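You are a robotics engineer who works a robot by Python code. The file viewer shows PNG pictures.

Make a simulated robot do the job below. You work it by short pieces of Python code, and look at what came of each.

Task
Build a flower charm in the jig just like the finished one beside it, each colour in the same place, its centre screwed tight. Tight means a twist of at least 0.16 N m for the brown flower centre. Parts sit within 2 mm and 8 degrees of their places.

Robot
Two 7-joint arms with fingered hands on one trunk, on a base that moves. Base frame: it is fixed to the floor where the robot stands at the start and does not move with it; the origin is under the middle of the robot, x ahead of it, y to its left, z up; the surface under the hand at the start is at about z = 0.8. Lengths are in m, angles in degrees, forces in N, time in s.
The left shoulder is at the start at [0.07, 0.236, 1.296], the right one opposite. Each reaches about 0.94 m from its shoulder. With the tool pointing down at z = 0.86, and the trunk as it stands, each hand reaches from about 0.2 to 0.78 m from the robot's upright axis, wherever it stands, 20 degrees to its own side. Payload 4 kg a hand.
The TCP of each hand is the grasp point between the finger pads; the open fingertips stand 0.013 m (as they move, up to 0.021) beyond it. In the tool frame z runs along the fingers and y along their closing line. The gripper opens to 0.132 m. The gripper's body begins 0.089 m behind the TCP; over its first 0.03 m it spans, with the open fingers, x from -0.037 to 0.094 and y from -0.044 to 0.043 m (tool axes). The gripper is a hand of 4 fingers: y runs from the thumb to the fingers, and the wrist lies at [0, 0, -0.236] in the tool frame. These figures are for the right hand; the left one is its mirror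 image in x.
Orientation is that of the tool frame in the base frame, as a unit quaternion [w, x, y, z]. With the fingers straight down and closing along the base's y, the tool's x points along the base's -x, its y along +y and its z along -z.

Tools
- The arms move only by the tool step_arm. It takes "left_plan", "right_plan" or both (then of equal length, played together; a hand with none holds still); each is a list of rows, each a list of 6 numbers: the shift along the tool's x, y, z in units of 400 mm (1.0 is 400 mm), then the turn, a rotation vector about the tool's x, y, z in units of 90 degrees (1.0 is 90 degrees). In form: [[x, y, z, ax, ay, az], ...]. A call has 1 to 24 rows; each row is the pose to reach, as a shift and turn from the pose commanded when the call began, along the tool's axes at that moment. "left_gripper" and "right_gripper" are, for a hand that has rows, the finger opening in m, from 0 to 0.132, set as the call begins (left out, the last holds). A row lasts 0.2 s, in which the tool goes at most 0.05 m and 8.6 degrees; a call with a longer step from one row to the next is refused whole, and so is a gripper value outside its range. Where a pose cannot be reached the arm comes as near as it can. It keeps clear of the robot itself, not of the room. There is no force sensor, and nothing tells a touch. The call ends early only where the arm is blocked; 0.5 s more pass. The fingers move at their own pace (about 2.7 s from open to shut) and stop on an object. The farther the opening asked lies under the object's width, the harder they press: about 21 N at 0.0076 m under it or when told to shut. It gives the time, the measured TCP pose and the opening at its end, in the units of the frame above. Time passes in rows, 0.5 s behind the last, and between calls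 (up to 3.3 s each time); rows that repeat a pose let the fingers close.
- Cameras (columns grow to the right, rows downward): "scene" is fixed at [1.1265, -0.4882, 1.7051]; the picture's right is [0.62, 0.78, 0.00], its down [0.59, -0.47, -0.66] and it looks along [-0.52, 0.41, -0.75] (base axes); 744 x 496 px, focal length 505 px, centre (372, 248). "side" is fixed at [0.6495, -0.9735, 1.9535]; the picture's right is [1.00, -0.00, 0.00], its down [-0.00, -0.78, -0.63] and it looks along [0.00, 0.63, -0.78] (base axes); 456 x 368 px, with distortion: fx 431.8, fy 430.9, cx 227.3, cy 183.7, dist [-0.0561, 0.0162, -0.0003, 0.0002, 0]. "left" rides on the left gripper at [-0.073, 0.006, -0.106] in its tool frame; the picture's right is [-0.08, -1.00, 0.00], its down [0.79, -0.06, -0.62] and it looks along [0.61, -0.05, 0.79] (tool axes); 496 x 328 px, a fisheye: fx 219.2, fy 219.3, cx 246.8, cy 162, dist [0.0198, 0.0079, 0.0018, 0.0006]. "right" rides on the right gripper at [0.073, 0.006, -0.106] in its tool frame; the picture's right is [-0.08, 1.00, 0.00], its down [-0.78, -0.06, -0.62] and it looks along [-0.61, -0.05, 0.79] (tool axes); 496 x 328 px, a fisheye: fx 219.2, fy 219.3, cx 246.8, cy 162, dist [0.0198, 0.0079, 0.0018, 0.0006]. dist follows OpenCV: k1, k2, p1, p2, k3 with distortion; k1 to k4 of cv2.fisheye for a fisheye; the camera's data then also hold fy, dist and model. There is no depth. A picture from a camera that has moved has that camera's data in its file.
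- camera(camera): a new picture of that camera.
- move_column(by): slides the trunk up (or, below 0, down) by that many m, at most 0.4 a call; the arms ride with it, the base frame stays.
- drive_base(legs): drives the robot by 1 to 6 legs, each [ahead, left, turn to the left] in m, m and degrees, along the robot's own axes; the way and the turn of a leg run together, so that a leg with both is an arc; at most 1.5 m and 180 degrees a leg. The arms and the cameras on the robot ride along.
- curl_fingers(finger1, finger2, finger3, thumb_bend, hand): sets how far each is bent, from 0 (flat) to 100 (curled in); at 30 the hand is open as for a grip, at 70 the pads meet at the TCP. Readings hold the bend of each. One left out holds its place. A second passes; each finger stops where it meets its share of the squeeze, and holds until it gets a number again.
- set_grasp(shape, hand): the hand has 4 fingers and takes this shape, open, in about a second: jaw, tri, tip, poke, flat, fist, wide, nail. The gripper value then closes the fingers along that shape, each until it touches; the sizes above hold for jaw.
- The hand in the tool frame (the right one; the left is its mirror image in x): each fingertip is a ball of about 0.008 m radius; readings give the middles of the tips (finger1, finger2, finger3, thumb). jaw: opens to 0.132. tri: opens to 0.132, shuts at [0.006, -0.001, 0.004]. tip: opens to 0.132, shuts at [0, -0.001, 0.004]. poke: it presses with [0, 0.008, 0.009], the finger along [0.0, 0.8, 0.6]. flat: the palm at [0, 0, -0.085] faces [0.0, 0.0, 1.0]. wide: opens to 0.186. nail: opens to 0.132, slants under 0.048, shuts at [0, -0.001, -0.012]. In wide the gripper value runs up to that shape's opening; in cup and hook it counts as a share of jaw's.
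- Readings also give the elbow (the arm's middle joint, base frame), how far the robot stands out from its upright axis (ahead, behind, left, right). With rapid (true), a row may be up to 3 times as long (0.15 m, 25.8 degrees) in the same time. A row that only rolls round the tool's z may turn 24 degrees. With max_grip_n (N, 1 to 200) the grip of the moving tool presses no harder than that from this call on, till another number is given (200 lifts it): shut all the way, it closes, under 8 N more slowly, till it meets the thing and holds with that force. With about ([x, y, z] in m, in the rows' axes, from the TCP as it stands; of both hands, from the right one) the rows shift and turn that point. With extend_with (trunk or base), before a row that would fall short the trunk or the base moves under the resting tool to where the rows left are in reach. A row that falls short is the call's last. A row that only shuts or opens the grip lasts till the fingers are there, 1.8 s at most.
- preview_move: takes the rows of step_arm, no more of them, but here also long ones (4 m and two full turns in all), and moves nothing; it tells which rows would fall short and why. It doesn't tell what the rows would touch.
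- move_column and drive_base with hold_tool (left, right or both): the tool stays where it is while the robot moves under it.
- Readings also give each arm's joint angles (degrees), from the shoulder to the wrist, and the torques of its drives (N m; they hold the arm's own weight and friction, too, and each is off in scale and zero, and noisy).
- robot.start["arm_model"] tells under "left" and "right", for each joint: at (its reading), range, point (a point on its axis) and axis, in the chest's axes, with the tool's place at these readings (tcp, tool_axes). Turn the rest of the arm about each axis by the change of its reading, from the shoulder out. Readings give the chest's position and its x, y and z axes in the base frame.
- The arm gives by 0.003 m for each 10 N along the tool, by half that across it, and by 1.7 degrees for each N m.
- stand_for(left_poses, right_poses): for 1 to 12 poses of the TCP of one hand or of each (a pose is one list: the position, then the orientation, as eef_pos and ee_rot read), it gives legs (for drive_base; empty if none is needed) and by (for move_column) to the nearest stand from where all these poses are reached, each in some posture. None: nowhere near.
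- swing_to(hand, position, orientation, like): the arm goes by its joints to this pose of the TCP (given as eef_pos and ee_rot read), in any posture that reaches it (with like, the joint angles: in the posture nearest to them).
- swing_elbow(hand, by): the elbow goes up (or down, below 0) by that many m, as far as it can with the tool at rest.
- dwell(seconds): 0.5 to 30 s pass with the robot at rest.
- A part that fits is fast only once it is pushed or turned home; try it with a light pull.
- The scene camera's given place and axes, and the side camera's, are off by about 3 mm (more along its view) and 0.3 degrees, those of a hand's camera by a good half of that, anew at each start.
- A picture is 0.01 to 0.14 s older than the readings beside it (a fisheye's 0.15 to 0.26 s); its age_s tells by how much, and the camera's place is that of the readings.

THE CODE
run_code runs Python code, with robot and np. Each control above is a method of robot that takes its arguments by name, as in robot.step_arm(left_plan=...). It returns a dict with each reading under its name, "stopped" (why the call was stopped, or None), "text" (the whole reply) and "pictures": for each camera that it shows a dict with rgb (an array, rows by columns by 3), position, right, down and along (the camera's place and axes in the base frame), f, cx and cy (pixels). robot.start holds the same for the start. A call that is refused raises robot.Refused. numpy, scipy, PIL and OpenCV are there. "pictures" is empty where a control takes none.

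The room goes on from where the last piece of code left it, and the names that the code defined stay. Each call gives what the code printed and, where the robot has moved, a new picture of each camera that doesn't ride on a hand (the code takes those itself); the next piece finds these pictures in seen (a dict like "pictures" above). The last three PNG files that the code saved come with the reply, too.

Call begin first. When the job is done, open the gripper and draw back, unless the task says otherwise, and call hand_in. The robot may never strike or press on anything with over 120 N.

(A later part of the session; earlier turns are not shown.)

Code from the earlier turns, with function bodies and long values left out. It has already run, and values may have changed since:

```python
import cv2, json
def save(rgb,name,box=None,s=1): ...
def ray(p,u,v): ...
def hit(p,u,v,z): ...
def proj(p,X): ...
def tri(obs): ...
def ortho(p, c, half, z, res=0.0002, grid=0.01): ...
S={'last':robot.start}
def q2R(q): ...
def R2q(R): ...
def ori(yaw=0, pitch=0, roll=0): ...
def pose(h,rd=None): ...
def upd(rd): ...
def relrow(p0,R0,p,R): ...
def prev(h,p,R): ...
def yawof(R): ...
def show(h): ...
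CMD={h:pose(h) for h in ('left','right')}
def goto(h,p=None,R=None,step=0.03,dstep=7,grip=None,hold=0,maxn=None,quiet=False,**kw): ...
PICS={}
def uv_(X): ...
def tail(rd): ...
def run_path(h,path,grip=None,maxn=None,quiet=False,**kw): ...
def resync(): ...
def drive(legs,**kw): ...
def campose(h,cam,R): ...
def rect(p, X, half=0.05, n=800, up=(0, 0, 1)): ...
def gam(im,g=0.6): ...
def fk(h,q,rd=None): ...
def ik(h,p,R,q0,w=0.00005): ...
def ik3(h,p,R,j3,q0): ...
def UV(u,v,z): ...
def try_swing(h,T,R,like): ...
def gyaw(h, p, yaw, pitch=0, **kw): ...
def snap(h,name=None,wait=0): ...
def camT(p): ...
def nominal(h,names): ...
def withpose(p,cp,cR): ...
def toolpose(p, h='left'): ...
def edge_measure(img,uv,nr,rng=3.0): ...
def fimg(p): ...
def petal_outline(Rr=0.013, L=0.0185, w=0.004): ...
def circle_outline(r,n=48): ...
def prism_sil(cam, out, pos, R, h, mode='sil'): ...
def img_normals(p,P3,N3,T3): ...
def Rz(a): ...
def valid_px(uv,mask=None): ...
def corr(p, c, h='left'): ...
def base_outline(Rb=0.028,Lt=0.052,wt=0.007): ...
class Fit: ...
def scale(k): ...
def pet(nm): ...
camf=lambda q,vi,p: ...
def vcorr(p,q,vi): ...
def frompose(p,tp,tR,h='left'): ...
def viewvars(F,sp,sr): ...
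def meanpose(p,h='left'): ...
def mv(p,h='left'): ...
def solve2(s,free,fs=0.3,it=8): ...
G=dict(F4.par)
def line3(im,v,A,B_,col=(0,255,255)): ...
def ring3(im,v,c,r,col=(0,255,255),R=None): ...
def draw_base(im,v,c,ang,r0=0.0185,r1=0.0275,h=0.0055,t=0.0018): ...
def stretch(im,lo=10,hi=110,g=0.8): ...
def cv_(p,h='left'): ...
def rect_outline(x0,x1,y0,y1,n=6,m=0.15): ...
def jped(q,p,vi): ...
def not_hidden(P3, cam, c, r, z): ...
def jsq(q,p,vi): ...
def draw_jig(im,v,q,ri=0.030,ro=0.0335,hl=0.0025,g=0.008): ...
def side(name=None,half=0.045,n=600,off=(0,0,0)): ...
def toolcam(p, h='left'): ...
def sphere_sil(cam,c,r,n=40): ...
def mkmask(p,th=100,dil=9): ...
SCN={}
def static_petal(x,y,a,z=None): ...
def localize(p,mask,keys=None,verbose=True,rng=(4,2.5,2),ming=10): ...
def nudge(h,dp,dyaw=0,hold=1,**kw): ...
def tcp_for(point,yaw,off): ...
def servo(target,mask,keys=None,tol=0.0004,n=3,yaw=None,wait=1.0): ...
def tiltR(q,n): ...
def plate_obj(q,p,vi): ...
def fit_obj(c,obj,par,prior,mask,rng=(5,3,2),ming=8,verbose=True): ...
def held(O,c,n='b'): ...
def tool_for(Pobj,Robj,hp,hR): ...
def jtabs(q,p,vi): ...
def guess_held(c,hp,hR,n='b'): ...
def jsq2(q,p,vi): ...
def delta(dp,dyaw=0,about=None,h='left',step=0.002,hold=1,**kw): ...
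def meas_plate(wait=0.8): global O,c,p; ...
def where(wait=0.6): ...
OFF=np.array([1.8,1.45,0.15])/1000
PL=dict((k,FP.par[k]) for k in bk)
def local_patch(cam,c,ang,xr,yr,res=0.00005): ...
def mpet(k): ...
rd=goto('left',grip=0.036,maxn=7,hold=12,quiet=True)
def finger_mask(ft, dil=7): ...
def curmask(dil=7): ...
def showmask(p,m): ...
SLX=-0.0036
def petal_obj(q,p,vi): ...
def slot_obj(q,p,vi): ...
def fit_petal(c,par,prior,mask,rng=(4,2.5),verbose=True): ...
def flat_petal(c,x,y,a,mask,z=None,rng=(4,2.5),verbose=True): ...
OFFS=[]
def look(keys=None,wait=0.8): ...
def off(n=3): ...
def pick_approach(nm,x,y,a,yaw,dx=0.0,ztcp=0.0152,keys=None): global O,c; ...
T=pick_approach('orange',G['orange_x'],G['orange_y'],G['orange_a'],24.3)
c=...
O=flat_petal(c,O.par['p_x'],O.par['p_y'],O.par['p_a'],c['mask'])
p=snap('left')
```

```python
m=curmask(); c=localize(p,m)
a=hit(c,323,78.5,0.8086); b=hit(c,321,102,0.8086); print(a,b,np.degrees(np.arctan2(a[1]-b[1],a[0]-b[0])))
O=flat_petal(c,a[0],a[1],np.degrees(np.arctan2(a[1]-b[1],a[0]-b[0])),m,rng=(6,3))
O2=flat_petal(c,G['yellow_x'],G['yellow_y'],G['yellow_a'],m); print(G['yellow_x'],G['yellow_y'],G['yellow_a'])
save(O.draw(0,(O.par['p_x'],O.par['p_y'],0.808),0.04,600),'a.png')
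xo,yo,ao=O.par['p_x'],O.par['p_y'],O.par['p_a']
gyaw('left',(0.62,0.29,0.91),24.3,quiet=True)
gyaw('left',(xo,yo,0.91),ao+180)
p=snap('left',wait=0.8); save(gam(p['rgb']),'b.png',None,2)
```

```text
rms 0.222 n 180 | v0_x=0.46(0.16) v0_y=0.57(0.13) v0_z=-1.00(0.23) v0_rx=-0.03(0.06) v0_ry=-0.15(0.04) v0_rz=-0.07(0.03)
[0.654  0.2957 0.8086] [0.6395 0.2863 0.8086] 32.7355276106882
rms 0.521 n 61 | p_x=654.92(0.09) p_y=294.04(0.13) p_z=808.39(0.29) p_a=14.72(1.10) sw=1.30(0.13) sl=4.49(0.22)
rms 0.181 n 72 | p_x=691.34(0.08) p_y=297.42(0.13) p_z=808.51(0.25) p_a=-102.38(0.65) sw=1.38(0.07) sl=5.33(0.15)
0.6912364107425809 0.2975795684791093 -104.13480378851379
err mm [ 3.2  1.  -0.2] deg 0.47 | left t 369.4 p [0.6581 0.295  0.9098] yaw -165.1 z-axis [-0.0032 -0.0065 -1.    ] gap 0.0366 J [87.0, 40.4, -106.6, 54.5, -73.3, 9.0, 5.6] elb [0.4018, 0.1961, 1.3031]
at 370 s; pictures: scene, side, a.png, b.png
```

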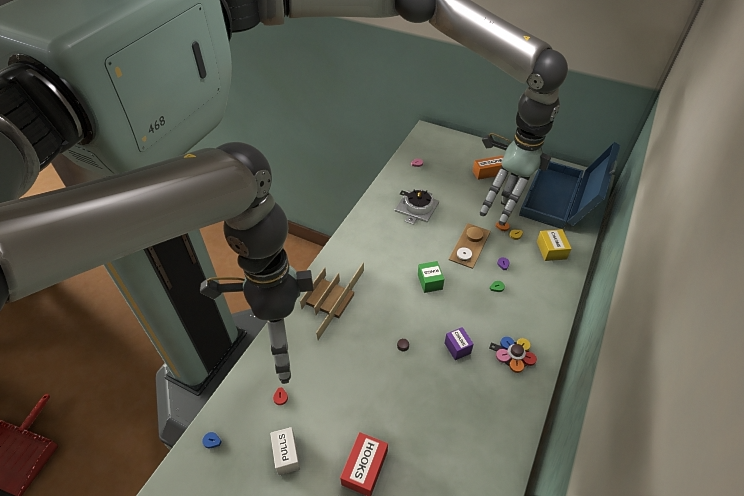

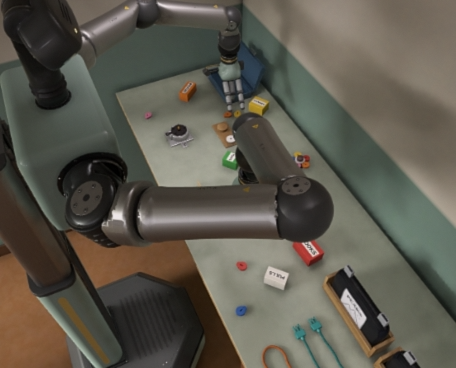

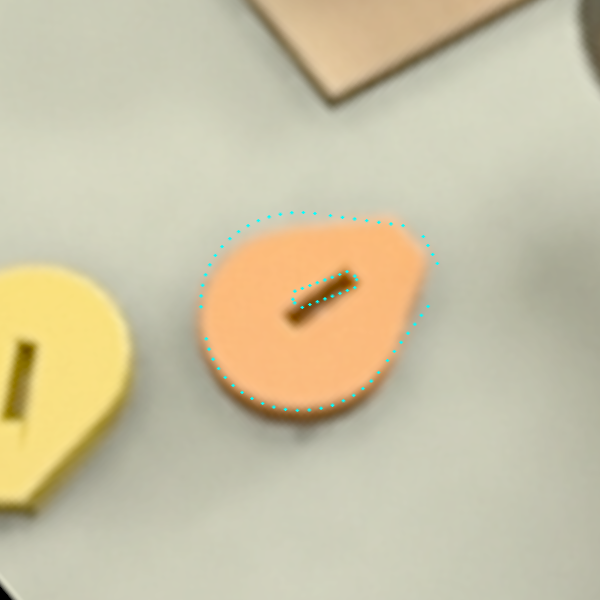

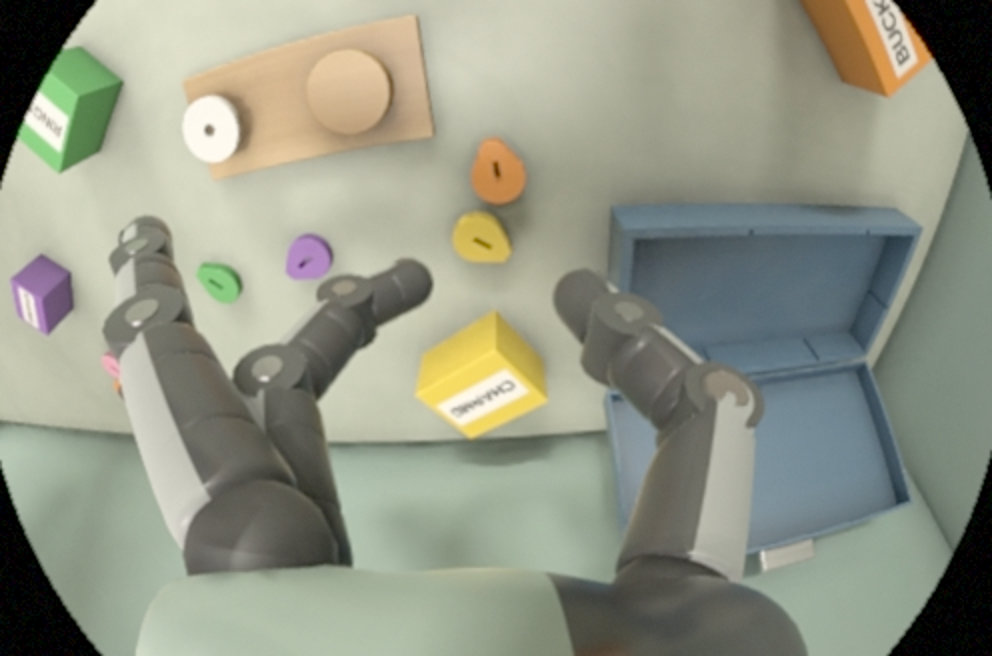

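```python
def chroma_view(c):
    q=dict(c); f=np.ascontiguousarray(c['rgb']).astype(np.float32); q['f32']=(f+8)/(f.sum(2,keepdims=True)+24+30)*500; return q
def fit_petal(c,par,prior,mask,rng=(4,2.5),verbose=True,starts=(0,)):
    par=dict(par); par.setdefault('sw',0.00135); par.setdefault('sl',0.0052); prior=dict(prior); prior.update(sw=0.0003,sl=0.0003)
    free=[k for k in par if k.startswith('p_')]; best=None; cc=chroma_view(c)
    for da in starts:
        pp=dict(par); pp['p_a']+=da
        O=Fit(pp,scale,{'o':petal_obj},[cc],lambda q,vi,p:p,prior)
        for r_,fs in ((rng[0],2.0),(rng[0],1.0),(rng[1],0.5)): O.measure(r_,mask,10); O.solve(free,fs,6)
        O.views=[c]; O.objs['s']=slot_obj
        for r_ in (2,1.6,1.6): O.measure(r_,mask,10); O.solve(free+['sw','sl'],0.3,6)
        r=np.concatenate(O.res(O.par,True)); O.score=(1/(1+(r/0.3)**2)).sum()
        if best is None or O.score>best.score: best=O
    if verbose: best.report()
    return best
def flat_petal(c,x,y,a,mask,z=None,rng=(4,2.5),verbose=True,starts=(0,)):
    z=G['zt']+G['ph'] if z is None else z
    return fit_petal(c,dict(p_x=x,p_y=y,p_z=z,p_a=a),dict(p_z=0.0003),mask,rng,verbose,starts)
c=look(); O=flat_petal(c,0.655,0.296,25,c['mask'],starts=(-10,0,10))
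xo,yo,ao=O.par['p_x'],O.par['p_y'],O.par['p_a']
save(O.draw(0,(xo,yo,0.808),0.04,600),'a.png')
```

```text
rms 0.130 n 72 | p_x=654.93(0.13) p_y=296.52(0.09) p_z=808.66(0.28) p_a=30.77(0.92) sw=1.33(0.10) sl=5.28(0.22)
at 371 s; pictures: scene, side, a.png
```

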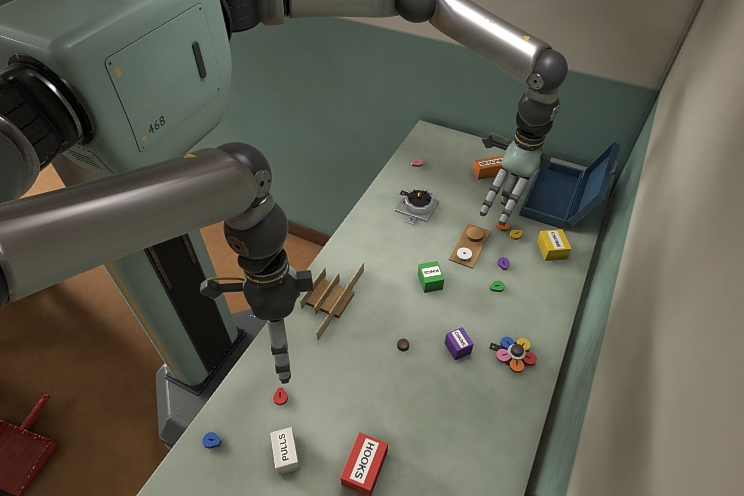

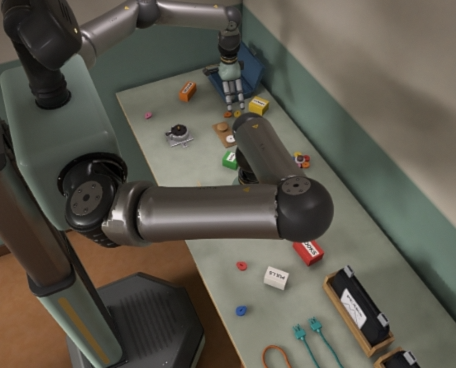

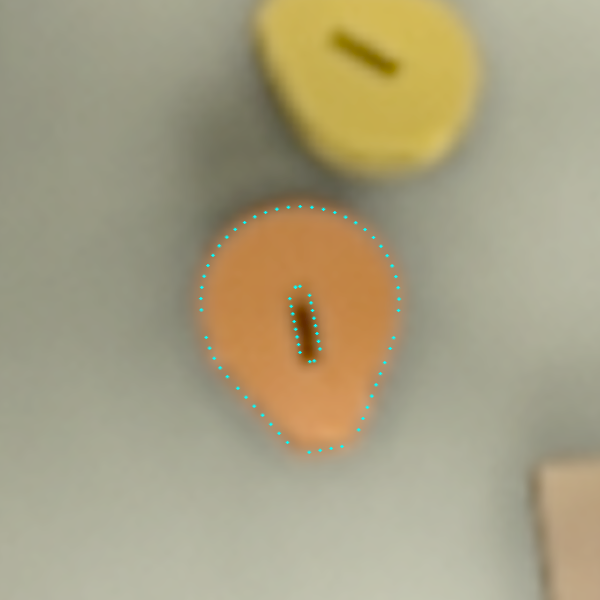

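```python
T=pick_approach('orange',xo,yo,ao,205)
for h in (0.002,0.0,-0.001):
    gyaw('left',T-off()+[0,0,h],205,quiet=True,step=0.003); c=look(); print(h,'tool-T',np.round((c['tool'][0]-T)*1000,2),S['last']['left_fingertips'],S['last']['left_joint torques']); OFFS.pop() if h<=0 else None
O=flat_petal(c,O.par['p_x'],O.par['p_y'],O.par['p_a'],c['mask']); held(O,c,'p')
save(O.draw(0,(O.par['p_x'],O.par['p_y'],0.808),0.04,700),'a.png')
```

```text
rms 0.225 n 74 | p_x=655.09(0.14) p_y=296.42(0.09) p_z=808.66(0.26) p_a=30.18(0.72) sw=1.26(0.08) sl=5.30(0.16)
tool-T [ 0.09 -0.16 27.28] L 0.22 115
rms 0.180 n 73 | p_x=655.17(0.15) p_y=296.24(0.10) p_z=808.75(0.25) p_a=29.92(0.75) sw=1.36(0.07) sl=5.29(0.14)
tool-T [-0.56 -0.11  9.77] L 0.23 79
0.002 tool-T [0.51 0.1  1.49] [[-0.0229, 0.1037, -0.012], [0.0003, 0.0261, 0.0052], [0.0231, 0.1033, -0.0134], [-0.0005, -0.028, 0.0028]] [23.23, 3.24, 3.87, -1.53, -0.12, 0.03, -0.11]
0.0 tool-T [ 0.2   0.21 -0.48] [[-0.0229, 0.1037, -0.012], [0.0003, 0.0261, 0.0052], [0.0231, 0.1033, -0.0134], [-0.0005, -0.028, 0.0028]] [23.43, 3.15, 3.56, -1.61, -0.07, 0.03, -0.14]
-0.001 tool-T [ 0.61  0.14 -1.35] [[-0.0229, 0.1037, -0.012], [0.0003, 0.0261, 0.0052], [0.0231, 0.1033, -0.0134], [-0.0005, -0.028, 0.0028]] [22.24, 3.15, 3.35, -1.7, -0.13, 0.18, -0.18]
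rms 0.202 n 74 | p_x=655.26(0.15) p_y=296.27(0.09) p_z=808.68(0.23) p_a=30.49(0.64) sw=1.32(0.07) sl=5.17(0.15)
in tool mm [-0.49 -0.64  6.73] yaw rel -174.30 tilt in tool [-0.2   0.19]
at 381 s; pictures: scene, side, a.png
```

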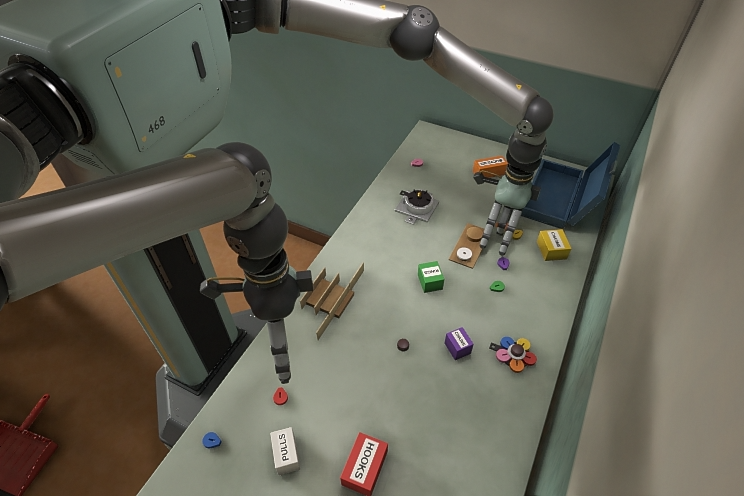

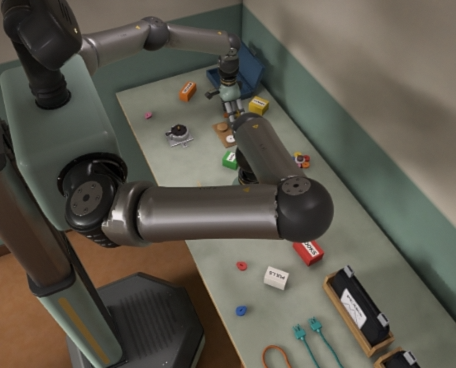

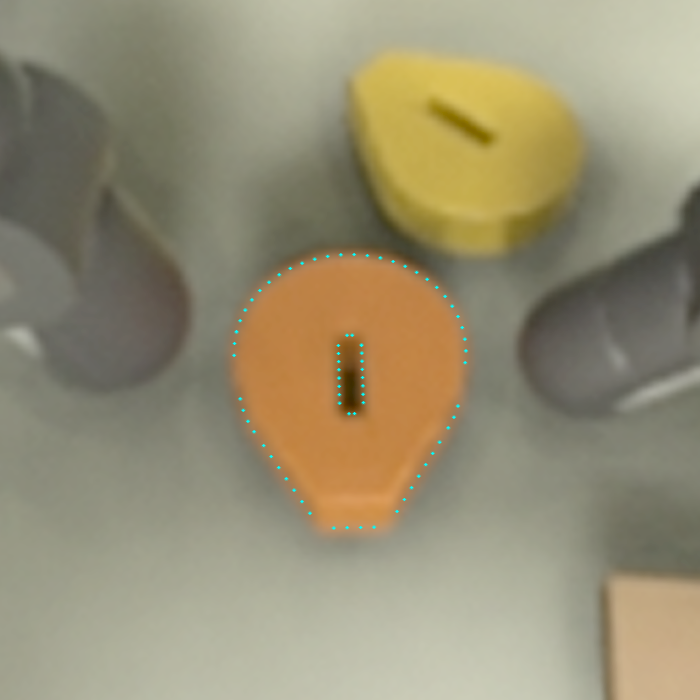

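```python
o_=off()
gyaw('left',T-o_+[0,0,-0.002],205,quiet=True,step=0.003); c=look(); OFFS.pop(); print('tool-T',np.round((c['tool'][0]-T)*1000,2),S['last']['left_fingertips'],S['last']['left_joint torques'])
gyaw('left',T-o_+[0,0,-0.001],205,quiet=True,step=0.003)
rd=goto('left',grip=0.0,maxn=7,hold=10,quiet=True); print(rd['left_finger_gap'],rd['left_fingertips'],rd['left_joint torques'])
c=look(); OFFS.pop(); print('tool-T',np.round((c['tool'][0]-T)*1000,2),S['last']['left_finger_gap'])
pp={k:O.par[k] for k in ('p_x','p_y','p_z','p_a')}; pp.update(p_rx=0,p_ry=0)
O=fit_petal(c,pp,dict(p_z=0.0005,p_rx=3,p_ry=3),c['mask']); HP,HR=held(O,c,'p'); a=O.draw(0,(O.par['p_x'],O.par['p_y'],0.808),0.04,600)
delta([0,0,0.005],step=0.002)
c=look(); O=fit_petal(c,guess_held(c,HP,HR,'p'),dict(p_z=0.001,p_rx=5,p_ry=5),c['mask']); HP,HR=held(O,c,'p'); print(S['last']['left_finger_gap'],S['last']['left_fingertips'])
save(np.hstack([a,O.draw(0,(O.par['p_x'],O.par['p_y'],0.808),0.04,600)]),'a.png')
```

```text
tool-T [ 0.12  0.87 -0.91] [[-0.0229, 0.1037, -0.012], [0.0003, 0.0261, 0.0052], [0.0231, 0.1033, -0.0134], [-0.0001, -0.0266, 0.0036]] [20.65, 2.73, 3.15, -1.74, -0.09, 0.25, -0.21]
0.0217 [[-0.0227, 0.08, 0.0031], [0.0001, 0.0172, 0.0048], [0.0226, 0.0806, 0.0037], [0.0004, -0.0215, 0.0029]] [22.59, 2.81, 3.37, -1.55, -0.06, 0.18, -0.17]
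tool-T [ 0.04  0.43 -1.24] 0.0234
rms 0.239 n 58 | p_x=654.50(0.20) p_y=297.03(0.13) p_z=809.07(0.38) p_a=30.02(0.76) p_rx=0.38(0.96) p_ry=-0.42(0.96) sw=1.34(0.07) sl=5.21(0.17)
in tool mm [-0.46 -1.14  6.46] yaw rel -174.80 tilt in tool [-0.82  0.37]
rms 0.107 n 39 | p_x=650.50(0.28) p_y=301.32(0.19) p_z=814.65(0.58) p_a=32.18(0.87) p_rx=-8.85(2.00) p_ry=-3.98(1.22) sw=1.44(0.15) sl=5.25(0.22)
in tool mm [-1.94 -6.62  6.61] yaw rel -172.65 tilt in tool [-0.15 -9.48]
0.015 [[-0.0227, 0.0786, 0.0033], [0.0003, 0.0108, 0.004], [0.0226, 0.0777, 0.003], [-0.0003, -0.0171, 0.0035]]
at 388 s; pictures: scene, side, a.png
```

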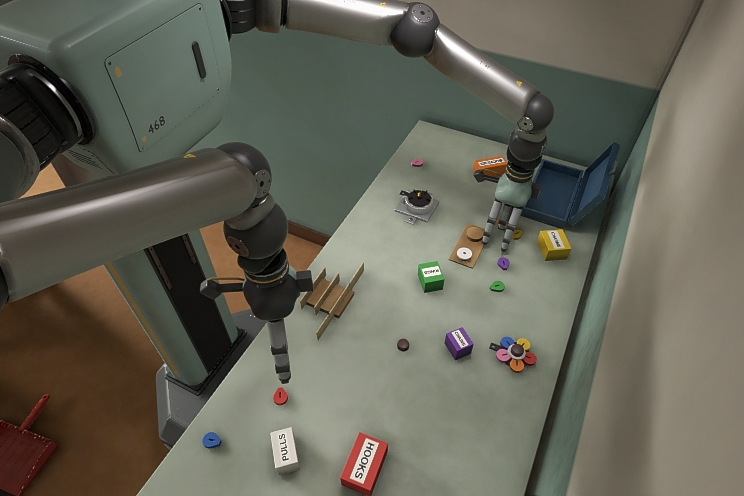

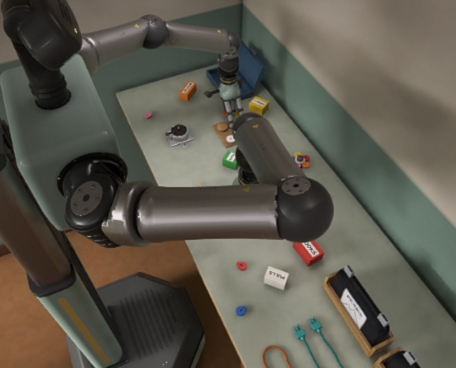

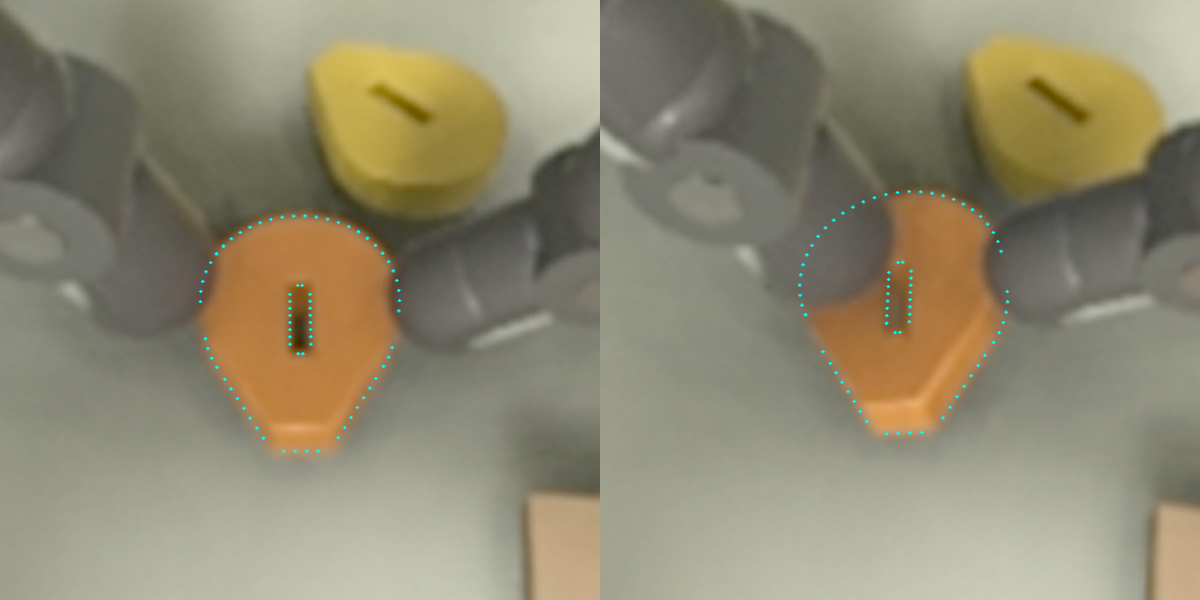

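```python
delta([0,0,-0.001],step=0.001)
rd=goto('left',grip=0.040,hold=8,quiet=True); print(rd['left_finger_gap'])
delta([0,0,0.02],step=0.004)
c=look(); O=flat_petal(c,0.652,0.300,31,c['mask'],rng=(7,3),starts=(-10,0,10)); a=O.draw(0,(0.654,0.297,0.808),0.04,600)
xo,yo,ao=O.par['p_x'],O.par['p_y'],O.par['p_a']
gyaw('left',(0.645,0.285,0.90),205,quiet=True)
rd=upd(robot.set_grasp(shape='nail',hand='left'))
rd=goto('left',grip=0.036,maxn=5,hold=12,quiet=True); print(rd['left_fingertips'],rd['left_finger_gap'])
def finger_mask(ft,dil=7,shape=None):
    shape=shape or ('nail' if ft[1][2]<-0.004 else 'tip')
    tc=toolcam(PICS['tip26']); m=np.zeros((328,496),np.uint8)
    def caps(a,b,r):
        pts=np.vstack([proj(tc,sphere_sil(tc['position'],np.array(x,float),r,16)[0]) for x in (a,b)])
        cv2.fillConvexPoly(m,cv2.convexHull(pts.astype(np.int32)),1)
    f=np.array(ft[1]); t=np.array(ft[3])
    if shape=='tip':
        f2=f+[0,0.018,-0.016]; f3=f2+[0,0.012,-0.032]; t2=t+[0,-0.0105,-0.019]; t3=t2+[0,-0.019,-0.028]
    else:
        f2=f+[0,0.023,-0.008]; f3=f2+[0,0.015,-0.03]; t2=t+[0,-0.021,-0.007]; t3=t2+[0,-0.012,-0.03]
        caps(f+[0,-0.002,0.006],f+[0,0.004,0.006],0.005); caps(t+[0,0.003,0.007],t+[0,-0.004,0.007],0.005)
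    caps(f,f2,0.0085); caps(f2,f3,0.0115); caps(f3,(0,0.03,-0.09),0.014)
    caps(t,t2,0.010); caps(t2,t3,0.0135); caps(t3,(0,-0.03,-0.09),0.016)
    for i in (0,2):
        o=np.array(ft[i]); caps(o,(o[0],0.03,-0.085),0.013); caps(o+[0,0.005,-0.01],(o[0],0.05,-0.06),0.014)
    m[282:,:]=1
    return cv2.dilate(m,cv2.getStructuringElement(cv2.MORPH_ELLIPSE,(dil,dil)))
p=snap('left',wait=0.5); save(a,'a.png'); save(showmask(p,curmask()),'b.png',None,2)
```

```text
0.0389
rms 0.448 n 57 | p_x=646.52(0.15) p_y=312.92(0.13) p_z=808.73(0.28) p_a=22.13(1.37) sw=1.34(0.13) sl=5.29(0.16)
[[-0.023, 0.1012, -0.0112], [-0.0005, 0.0252, -0.0114], [0.0231, 0.1014, -0.0121], [0.0, -0.028, -0.012]] 0.0355
at 402 s; pictures: scene, side, a.png, b.png
```

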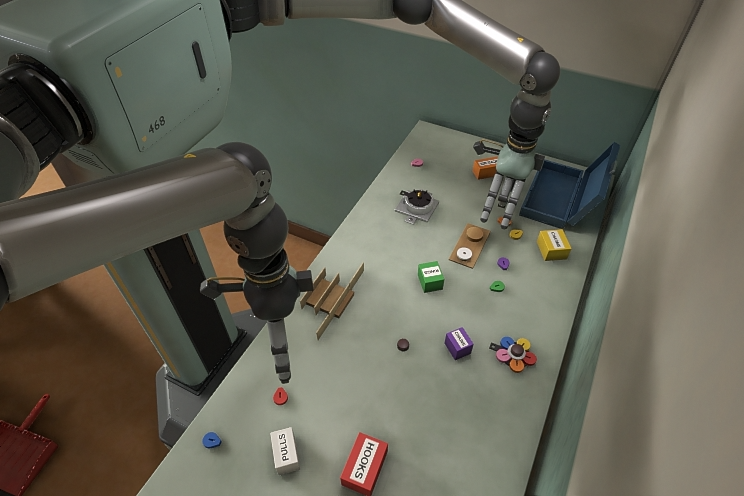

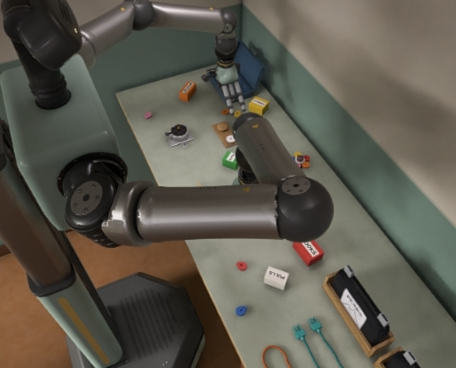

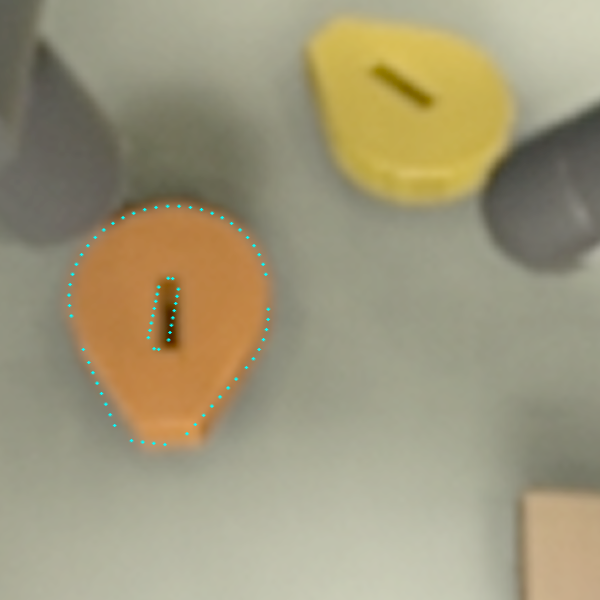

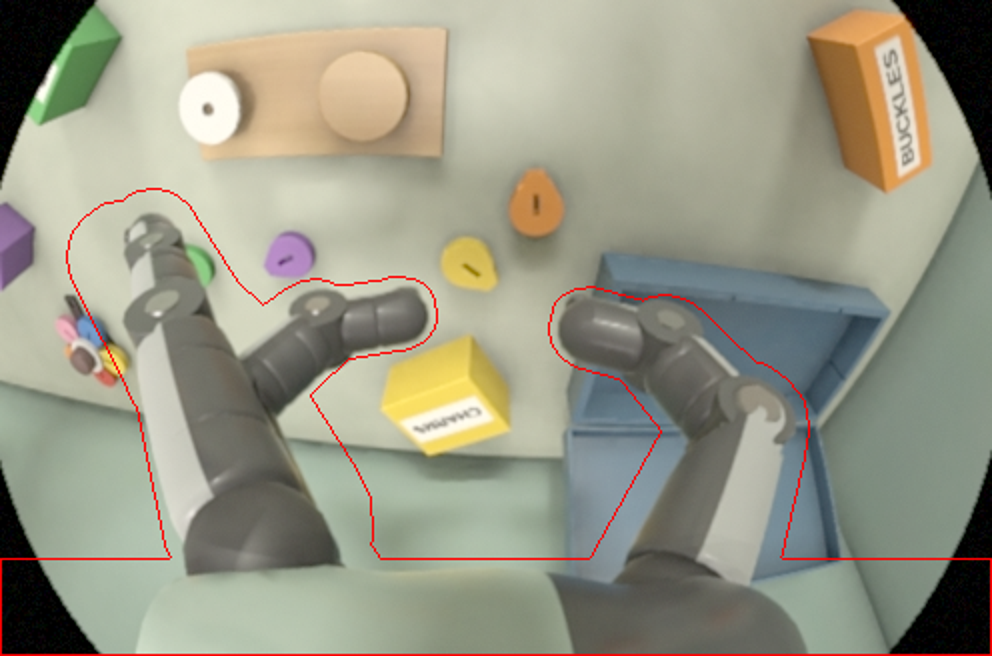

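```python
def detect_petal(c,xy,rad=0.04,z=None):
    z=G['zt'] if z is None else z
    res=0.0004; im=ortho(c,xy,rad+0.025,z+G['ph'],res,0); n=im.shape[0]
    hsv=cv2.cvtColor(im,cv2.COLOR_RGB2HSV); m=((hsv[...,1]>75)&(hsv[...,2]>40)).astype(np.uint8)
    m=cv2.morphologyEx(m,cv2.MORPH_CLOSE,np.ones((9,9),np.uint8))
    k,lab,st,cen=cv2.connectedComponentsWithStats(m)
    ids=[i for i in range(1,k) if 400e-6<st[i,4]*res**2<1100e-6]
    i=min(ids,key=lambda i:np.hypot(*(cen[i]-(n-1)/2))); m=(lab==i)
    cw=np.array([xy[0]-(cen[i][1]-(n-1)/2)*res,xy[1]-(cen[i][0]-(n-1)/2)*res])
    d=(c['position'][:2]-cw)/(c['position'][2]-z)*G['ph']
    out=petal_outline(G['pR'],G['pL'],G['pw'])[0]; out=np.vstack([out,[[-G['pL'],G['pw']],[-G['pL'],-G['pw']]]]); best=(0,)
    for a in range(0,360,3):
        P=Rz(a).apply(np.c_[out,np.zeros(len(out))])[:,:2]; P=np.vstack([P,P+d])
        px=cv2.convexHull(np.c_[-P[:,1]/res,-P[:,0]/res].astype(np.float32)); M_=cv2.moments(px); cc=np.array([M_['m10'],M_['m01']])/M_['m00']
        t=np.zeros((n,n),np.uint8); cv2.fillConvexPoly(t,((px[:,0]-cc+cen[i])*16).astype(np.int32),1,8,4)
        iou=(m&(t>0)).sum()/(m|(t>0)).sum()
        if iou>best[0]: best=(iou,cw[0]+cc[1]*res,cw[1]+cc[0]*res,a)
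    print('detect iou %.2f'%best[0],np.round(best[1:],4)); return best[1:]
c=look(); xo,yo,ao=detect_petal(c,(xo,yo)); O=flat_petal(c,xo,yo,ao,c['mask']); xo,yo,ao=O.par['p_x'],O.par['p_y'],O.par['p_a']
T=pick_approach('orange',xo,yo,ao,213,ztcp=-0.0015)
for h in (0.004,0.002,0.001,0.0):
    gyaw('left',T-off()+[0,0,h],213,quiet=True,step=0.003); c=look(); print(h,'tool-T',np.round((c['tool'][0]-T)*1000,2),S['last']['left_fingertips'],S['last']['left_joint torques']); OFFS.pop() if h<=0.002 else None
O=flat_petal(c,O.par['p_x'],O.par['p_y'],O.par['p_a'],c['mask']); held(O,c,'p')
save(O.draw(0,(O.par['p_x'],O.par['p_y'],0.808),0.04,700),'a.png')
```

```text
detect iou 0.74 [  0.6458   0.3125 210.    ]
rms 0.336 n 51 | p_x=646.08(0.19) p_y=312.72(0.15) p_z=808.61(0.29) p_a=203.19(1.78) sw=1.50(0.14) sl=5.06(0.26)
rms 0.249 n 44 | p_x=646.30(0.17) p_y=312.63(0.12) p_z=808.67(0.26) p_a=204.23(2.40) sw=1.47(0.11) sl=5.27(0.21)
tool-T [ 0.45 -0.18 24.67] L 0.11 60
rms 0.691 n 52 | p_x=645.57(0.16) p_y=312.06(0.13) p_z=808.73(0.27) p_a=207.79(1.28) sw=1.50(0.10) sl=5.37(0.19)
tool-T [ 0.18  0.22 11.21] L 0.15 71
0.004 tool-T [-0.65 -0.62  4.63] [[-0.023, 0.1012, -0.0112], [-0.0005, 0.0252, -0.0114], [0.0231, 0.1014, -0.0121], [0.0, -0.028, -0.012]] [23.07, 3.99, 3.42, -1.46, -0.05, 0.06, -0.18]
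0.002 tool-T [-0.23 -0.41  2.  ] [[-0.023, 0.1012, -0.0112], [-0.0005, 0.0252, -0.0114], [0.0231, 0.1014, -0.0121], [0.0, -0.028, -0.012]] [23.18, 3.86, 2.99, -1.72, -0.09, -0.02, -0.18]
0.001 tool-T [-0.28 -0.78  1.23] [[-0.023, 0.1012, -0.0112], [-0.0005, 0.0252, -0.0114], [0.0231, 0.1014, -0.0121], [0.0, -0.028, -0.012]] [23.37, 3.66, 3.14, -1.69, -0.11, 0.03, -0.18]
0.0 tool-T [-0.84 -0.89  0.29] [[-0.023, 0.1012, -0.0112], [-0.0005, 0.0252, -0.0114], [0.0231, 0.1014, -0.0121], [0.0, -0.028, -0.012]] [23.32, 3.22, 3.43, -1.43, -0.06, 0.01, -0.15]
rms 0.411 n 46 | p_x=646.18(0.17) p_y=312.42(0.13) p_z=808.74(0.24) p_a=207.50(1.96) sw=1.50(0.09) sl=5.32(0.25)
in tool mm [ 1.87 -0.76 -8.39] yaw rel -5.41 tilt in tool [-0.21  0.08]
at 414 s; pictures: scene, side, a.png
```

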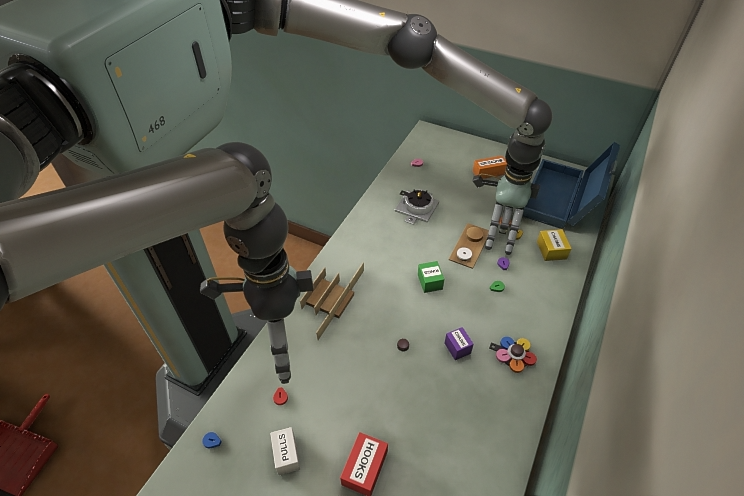

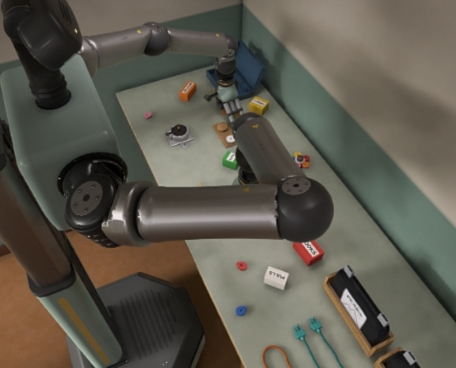

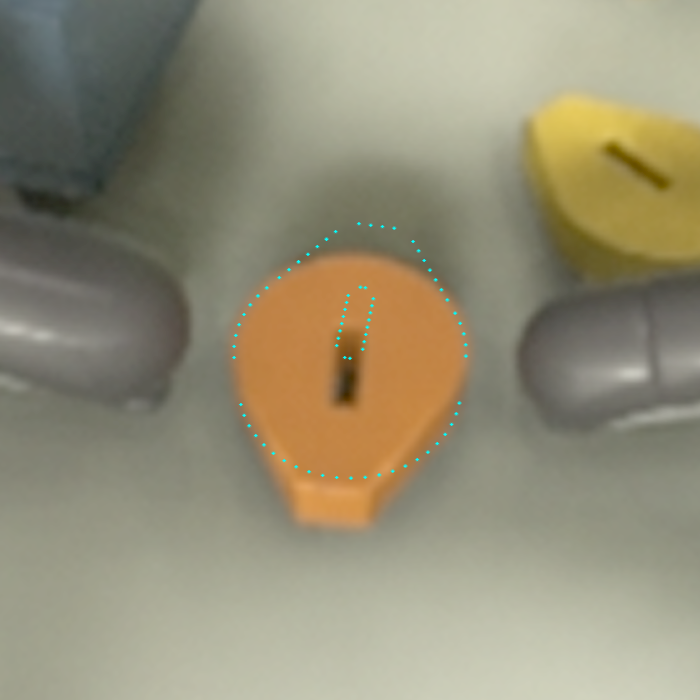

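```python
O=flat_petal(c,0.6462,0.3127,30,c['mask']); held(O,c,'p')
T=tcp_for([O.par['p_x'],O.par['p_y'],G['zt']],213,[0,-0.0005,-0.0015])
e=c['tool'][0]-T; print(e*1000)
o_=off()
for h in (0.0,-0.001,-0.002):
    gyaw('left',T-o_+[0,0,h],213,quiet=True,step=0.003); c=look(); print(h,'tool-T',np.round((c['tool'][0]-T)*1000,2),S['last']['left_fingertips'],S['last']['left_joint torques']); OFFS.pop()
O=flat_petal(c,O.par['p_x'],O.par['p_y'],O.par['p_a'],c['mask']); held(O,c,'p')
save(O.draw(0,(O.par['p_x'],O.par['p_y'],0.808),0.04,700),'a.png')
```

```text
rms 0.195 n 74 | p_x=646.66(0.14) p_y=312.66(0.12) p_z=808.85(0.21) p_a=32.73(0.63) sw=1.36(0.07) sl=5.30(0.14)
in tool mm [ 2.4  -0.7  -8.51] yaw rel 179.82 tilt in tool [-0.21  0.08]
[-1.9284 -1.4953  0.2852]
0.0 tool-T [-1.14 -0.83 -0.04] [[-0.023, 0.1012, -0.0112], [-0.0005, 0.0252, -0.0114], [0.0231, 0.1014, -0.0121], [0.0, -0.028, -0.012]] [23.17, 3.16, 3.06, -2.09, -0.07, 0.08, -0.2]
-0.001 tool-T [-0.58 -0.72 -0.71] [[-0.023, 0.1012, -0.0112], [-0.0005, 0.0252, -0.0114], [0.0231, 0.1014, -0.0121], [0.0, -0.028, -0.012]] [23.23, 3.58, 2.97, -1.94, -0.01, 0.04, -0.18]
-0.002 tool-T [-0.02 -0.42 -1.74] [[-0.023, 0.1012, -0.0112], [-0.0001, 0.0263, -0.0106], [0.0231, 0.1014, -0.0121], [0.0, -0.028, -0.012]] [22.19, 3.43, 2.92, -2.19, -0.07, 0.15, -0.12]
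rms 0.183 n 74 | p_x=646.59(0.13) p_y=312.60(0.10) p_z=809.00(0.20) p_a=32.31(0.55) sw=1.35(0.06) sl=5.16(0.13)
in tool mm [  0.11  -0.82 -10.67] yaw rel 179.46 tilt in tool [-0.23  0.04]
at 419 s; pictures: scene, side, a.png
```

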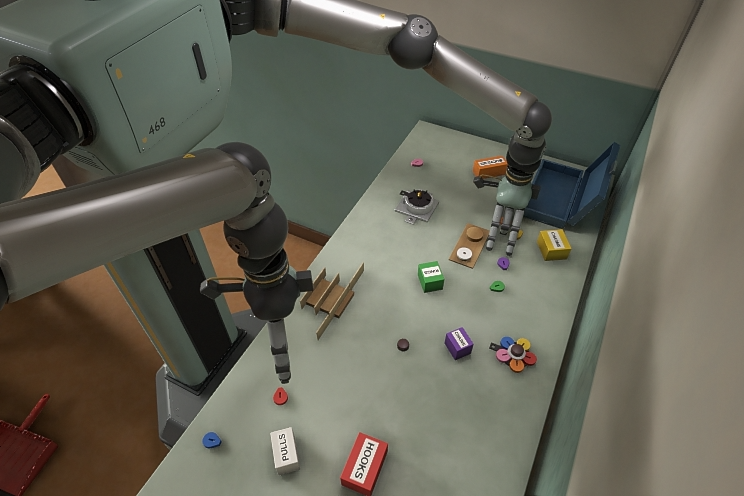

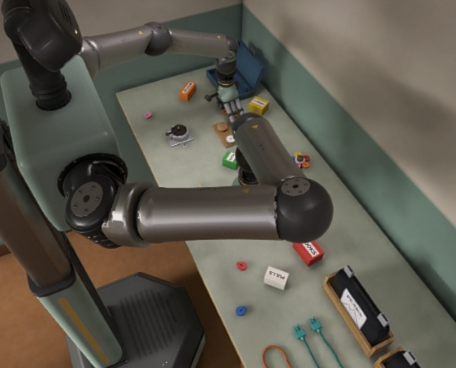

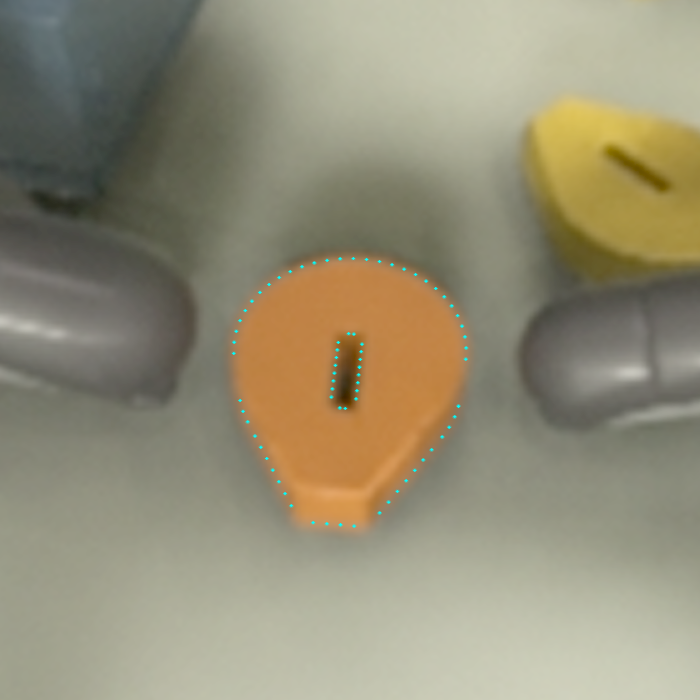

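```python
rd=goto('left',grip=0.0,maxn=5,hold=10,quiet=True); print(rd['left_finger_gap'],rd['left_fingertips'],rd['left_joint torques'])
c=look(); OFFS.pop(); print('tool-T',np.round((c['tool'][0]-T)*1000,2),S['last']['left_finger_gap'])
pp={k:O.par[k] for k in ('p_x','p_y','p_z','p_a')}; pp.update(p_rx=0,p_ry=0)
O=fit_petal(c,pp,dict(p_z=0.0005,p_rx=3,p_ry=3),c['mask']); HP,HR=held(O,c,'p'); a=O.draw(0,(O.par['p_x'],O.par['p_y'],0.808),0.04,600)
delta([0,0,0.005],step=0.002)
c=look(); O=fit_petal(c,guess_held(c,HP,HR,'p'),dict(p_z=0.001,p_rx=5,p_ry=5),c['mask']); HP,HR=held(O,c,'p'); print(S['last']['left_finger_gap'],S['last']['left_fingertips'])
save(np.hstack([a,O.draw(0,(O.par['p_x'],O.par['p_y'],0.808),0.04,600)]),'a.png')
```

```text
0.0213 [[-0.0228, 0.0929, -0.0042], [-0.0003, 0.0183, -0.0108], [0.0231, 0.0954, -0.0049], [0.0, -0.0226, -0.0123]] [20.07, 4.79, 1.21, -2.76, -0.37, -1.02, -0.12]
tool-T [ 1.2  -1.77  0.32] 0.0213
rms 0.246 n 58 | p_x=647.42(0.19) p_y=311.99(0.16) p_z=810.01(0.38) p_a=31.30(0.67) p_rx=-0.57(0.89) p_ry=-4.49(0.91) sw=1.39(0.06) sl=5.27(0.19)
in tool mm [ 0.22 -1.48 -9.66] yaw rel 178.47 tilt in tool [-3.53 -1.81]
rms 0.138 n 58 | p_x=645.49(0.20) p_y=311.94(0.16) p_z=815.07(0.39) p_a=31.44(0.62) p_rx=-1.83(0.83) p_ry=-2.92(0.79) sw=1.38(0.06) sl=4.97(0.14)
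in tool mm [ -0.63  -1.38 -10.97] yaw rel 178.50 tilt in tool [-1.68 -2.7 ]
0.0213 [[-0.0225, 0.0887, -0.0035], [-0.0003, 0.0183, -0.0108], [0.023, 0.0918, -0.0033], [0.0, -0.0226, -0.0123]]
at 424 s; pictures: scene, side, a.png
```

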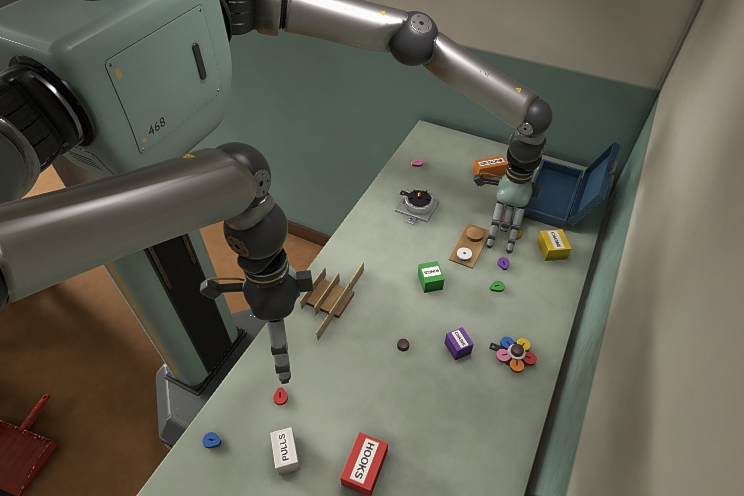

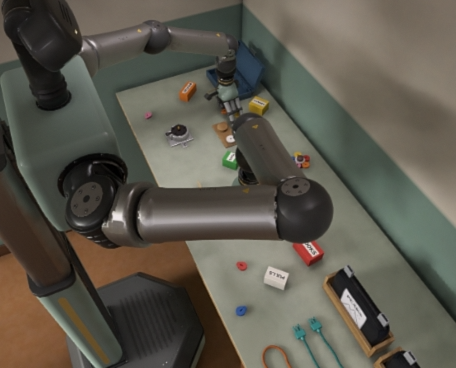

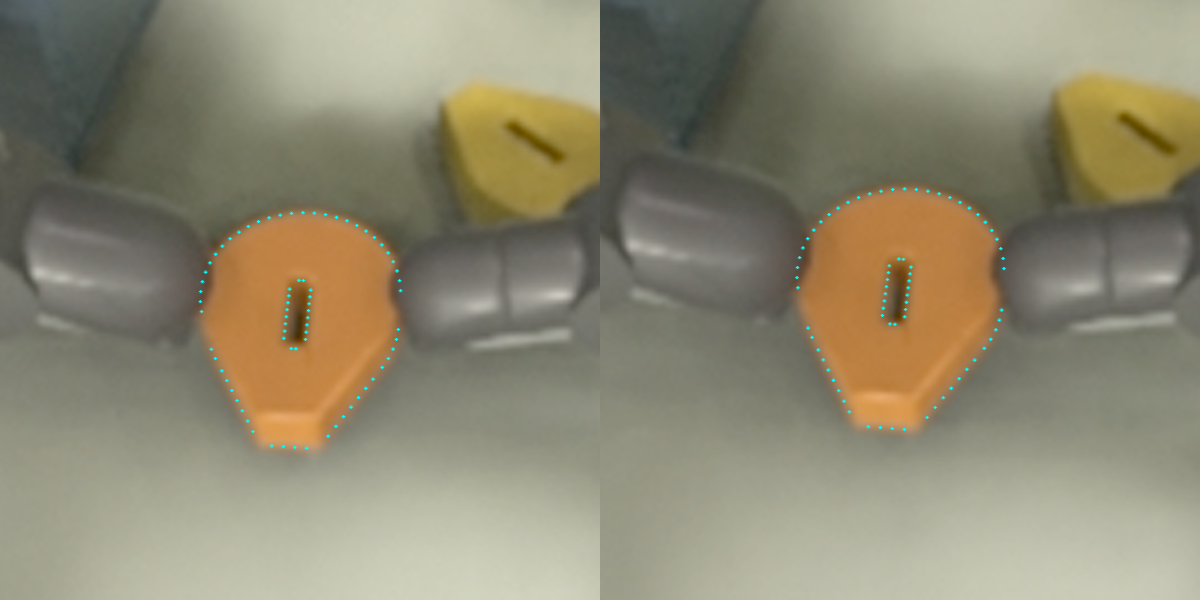

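```python
rd=goto('left',grip=0.018,hold=5,quiet=True); print(rd['left_finger_gap'],rd['left_fingertips'])
def meas_held(keys=None,wait=0.8,pz=0.001,pt=4,verbose=False,update=True):
    global c,O,HP,HR
    c=look(keys,wait); O=fit_petal(c,guess_held(c,HP,HR,'p'),dict(p_z=pz,p_rx=pt,p_ry=pt),c['mask'],verbose=verbose); hp,hR=held(O,c,'p')
    if update: HP,HR=hp,hR
    return hp,hR
for i in range(2): meas_held(verbose=True,wait=1.5)
print(S['last']['left_finger_gap'],S['last']['left_fingertips'])
save(O.draw(0,(O.par['p_x'],O.par['p_y'],O.par['p_z']),0.03,700),'a.png')
```

```text
0.0213 [[-0.0225, 0.0887, -0.0035], [-0.0003, 0.0183, -0.0108], [0.023, 0.0918, -0.0033], [0.0, -0.0226, -0.0123]]
rms 0.118 n 58 | p_x=645.39(0.21) p_y=311.89(0.17) p_z=815.25(0.43) p_a=31.48(0.60) p_rx=-2.04(0.84) p_ry=-2.73(0.87) sw=1.37(0.06) sl=4.96(0.19)
in tool mm [ -0.75  -1.37 -11.16] yaw rel 178.54 tilt in tool [-1.41 -2.77]
rms 0.103 n 58 | p_x=645.31(0.20) p_y=311.84(0.16) p_z=815.34(0.38) p_a=31.42(0.60) p_rx=-2.20(0.79) p_ry=-2.60(0.76) sw=1.37(0.06) sl=4.96(0.13)
in tool mm [ -0.82  -1.36 -11.26] yaw rel 178.48 tilt in tool [-1.22 -2.83]
0.0213 [[-0.0225, 0.0887, -0.0035], [-0.0003, 0.0183, -0.0108], [0.023, 0.0918, -0.0033], [0.0, -0.0226, -0.0123]]
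at 428 s; pictures: scene, side, a.png
```

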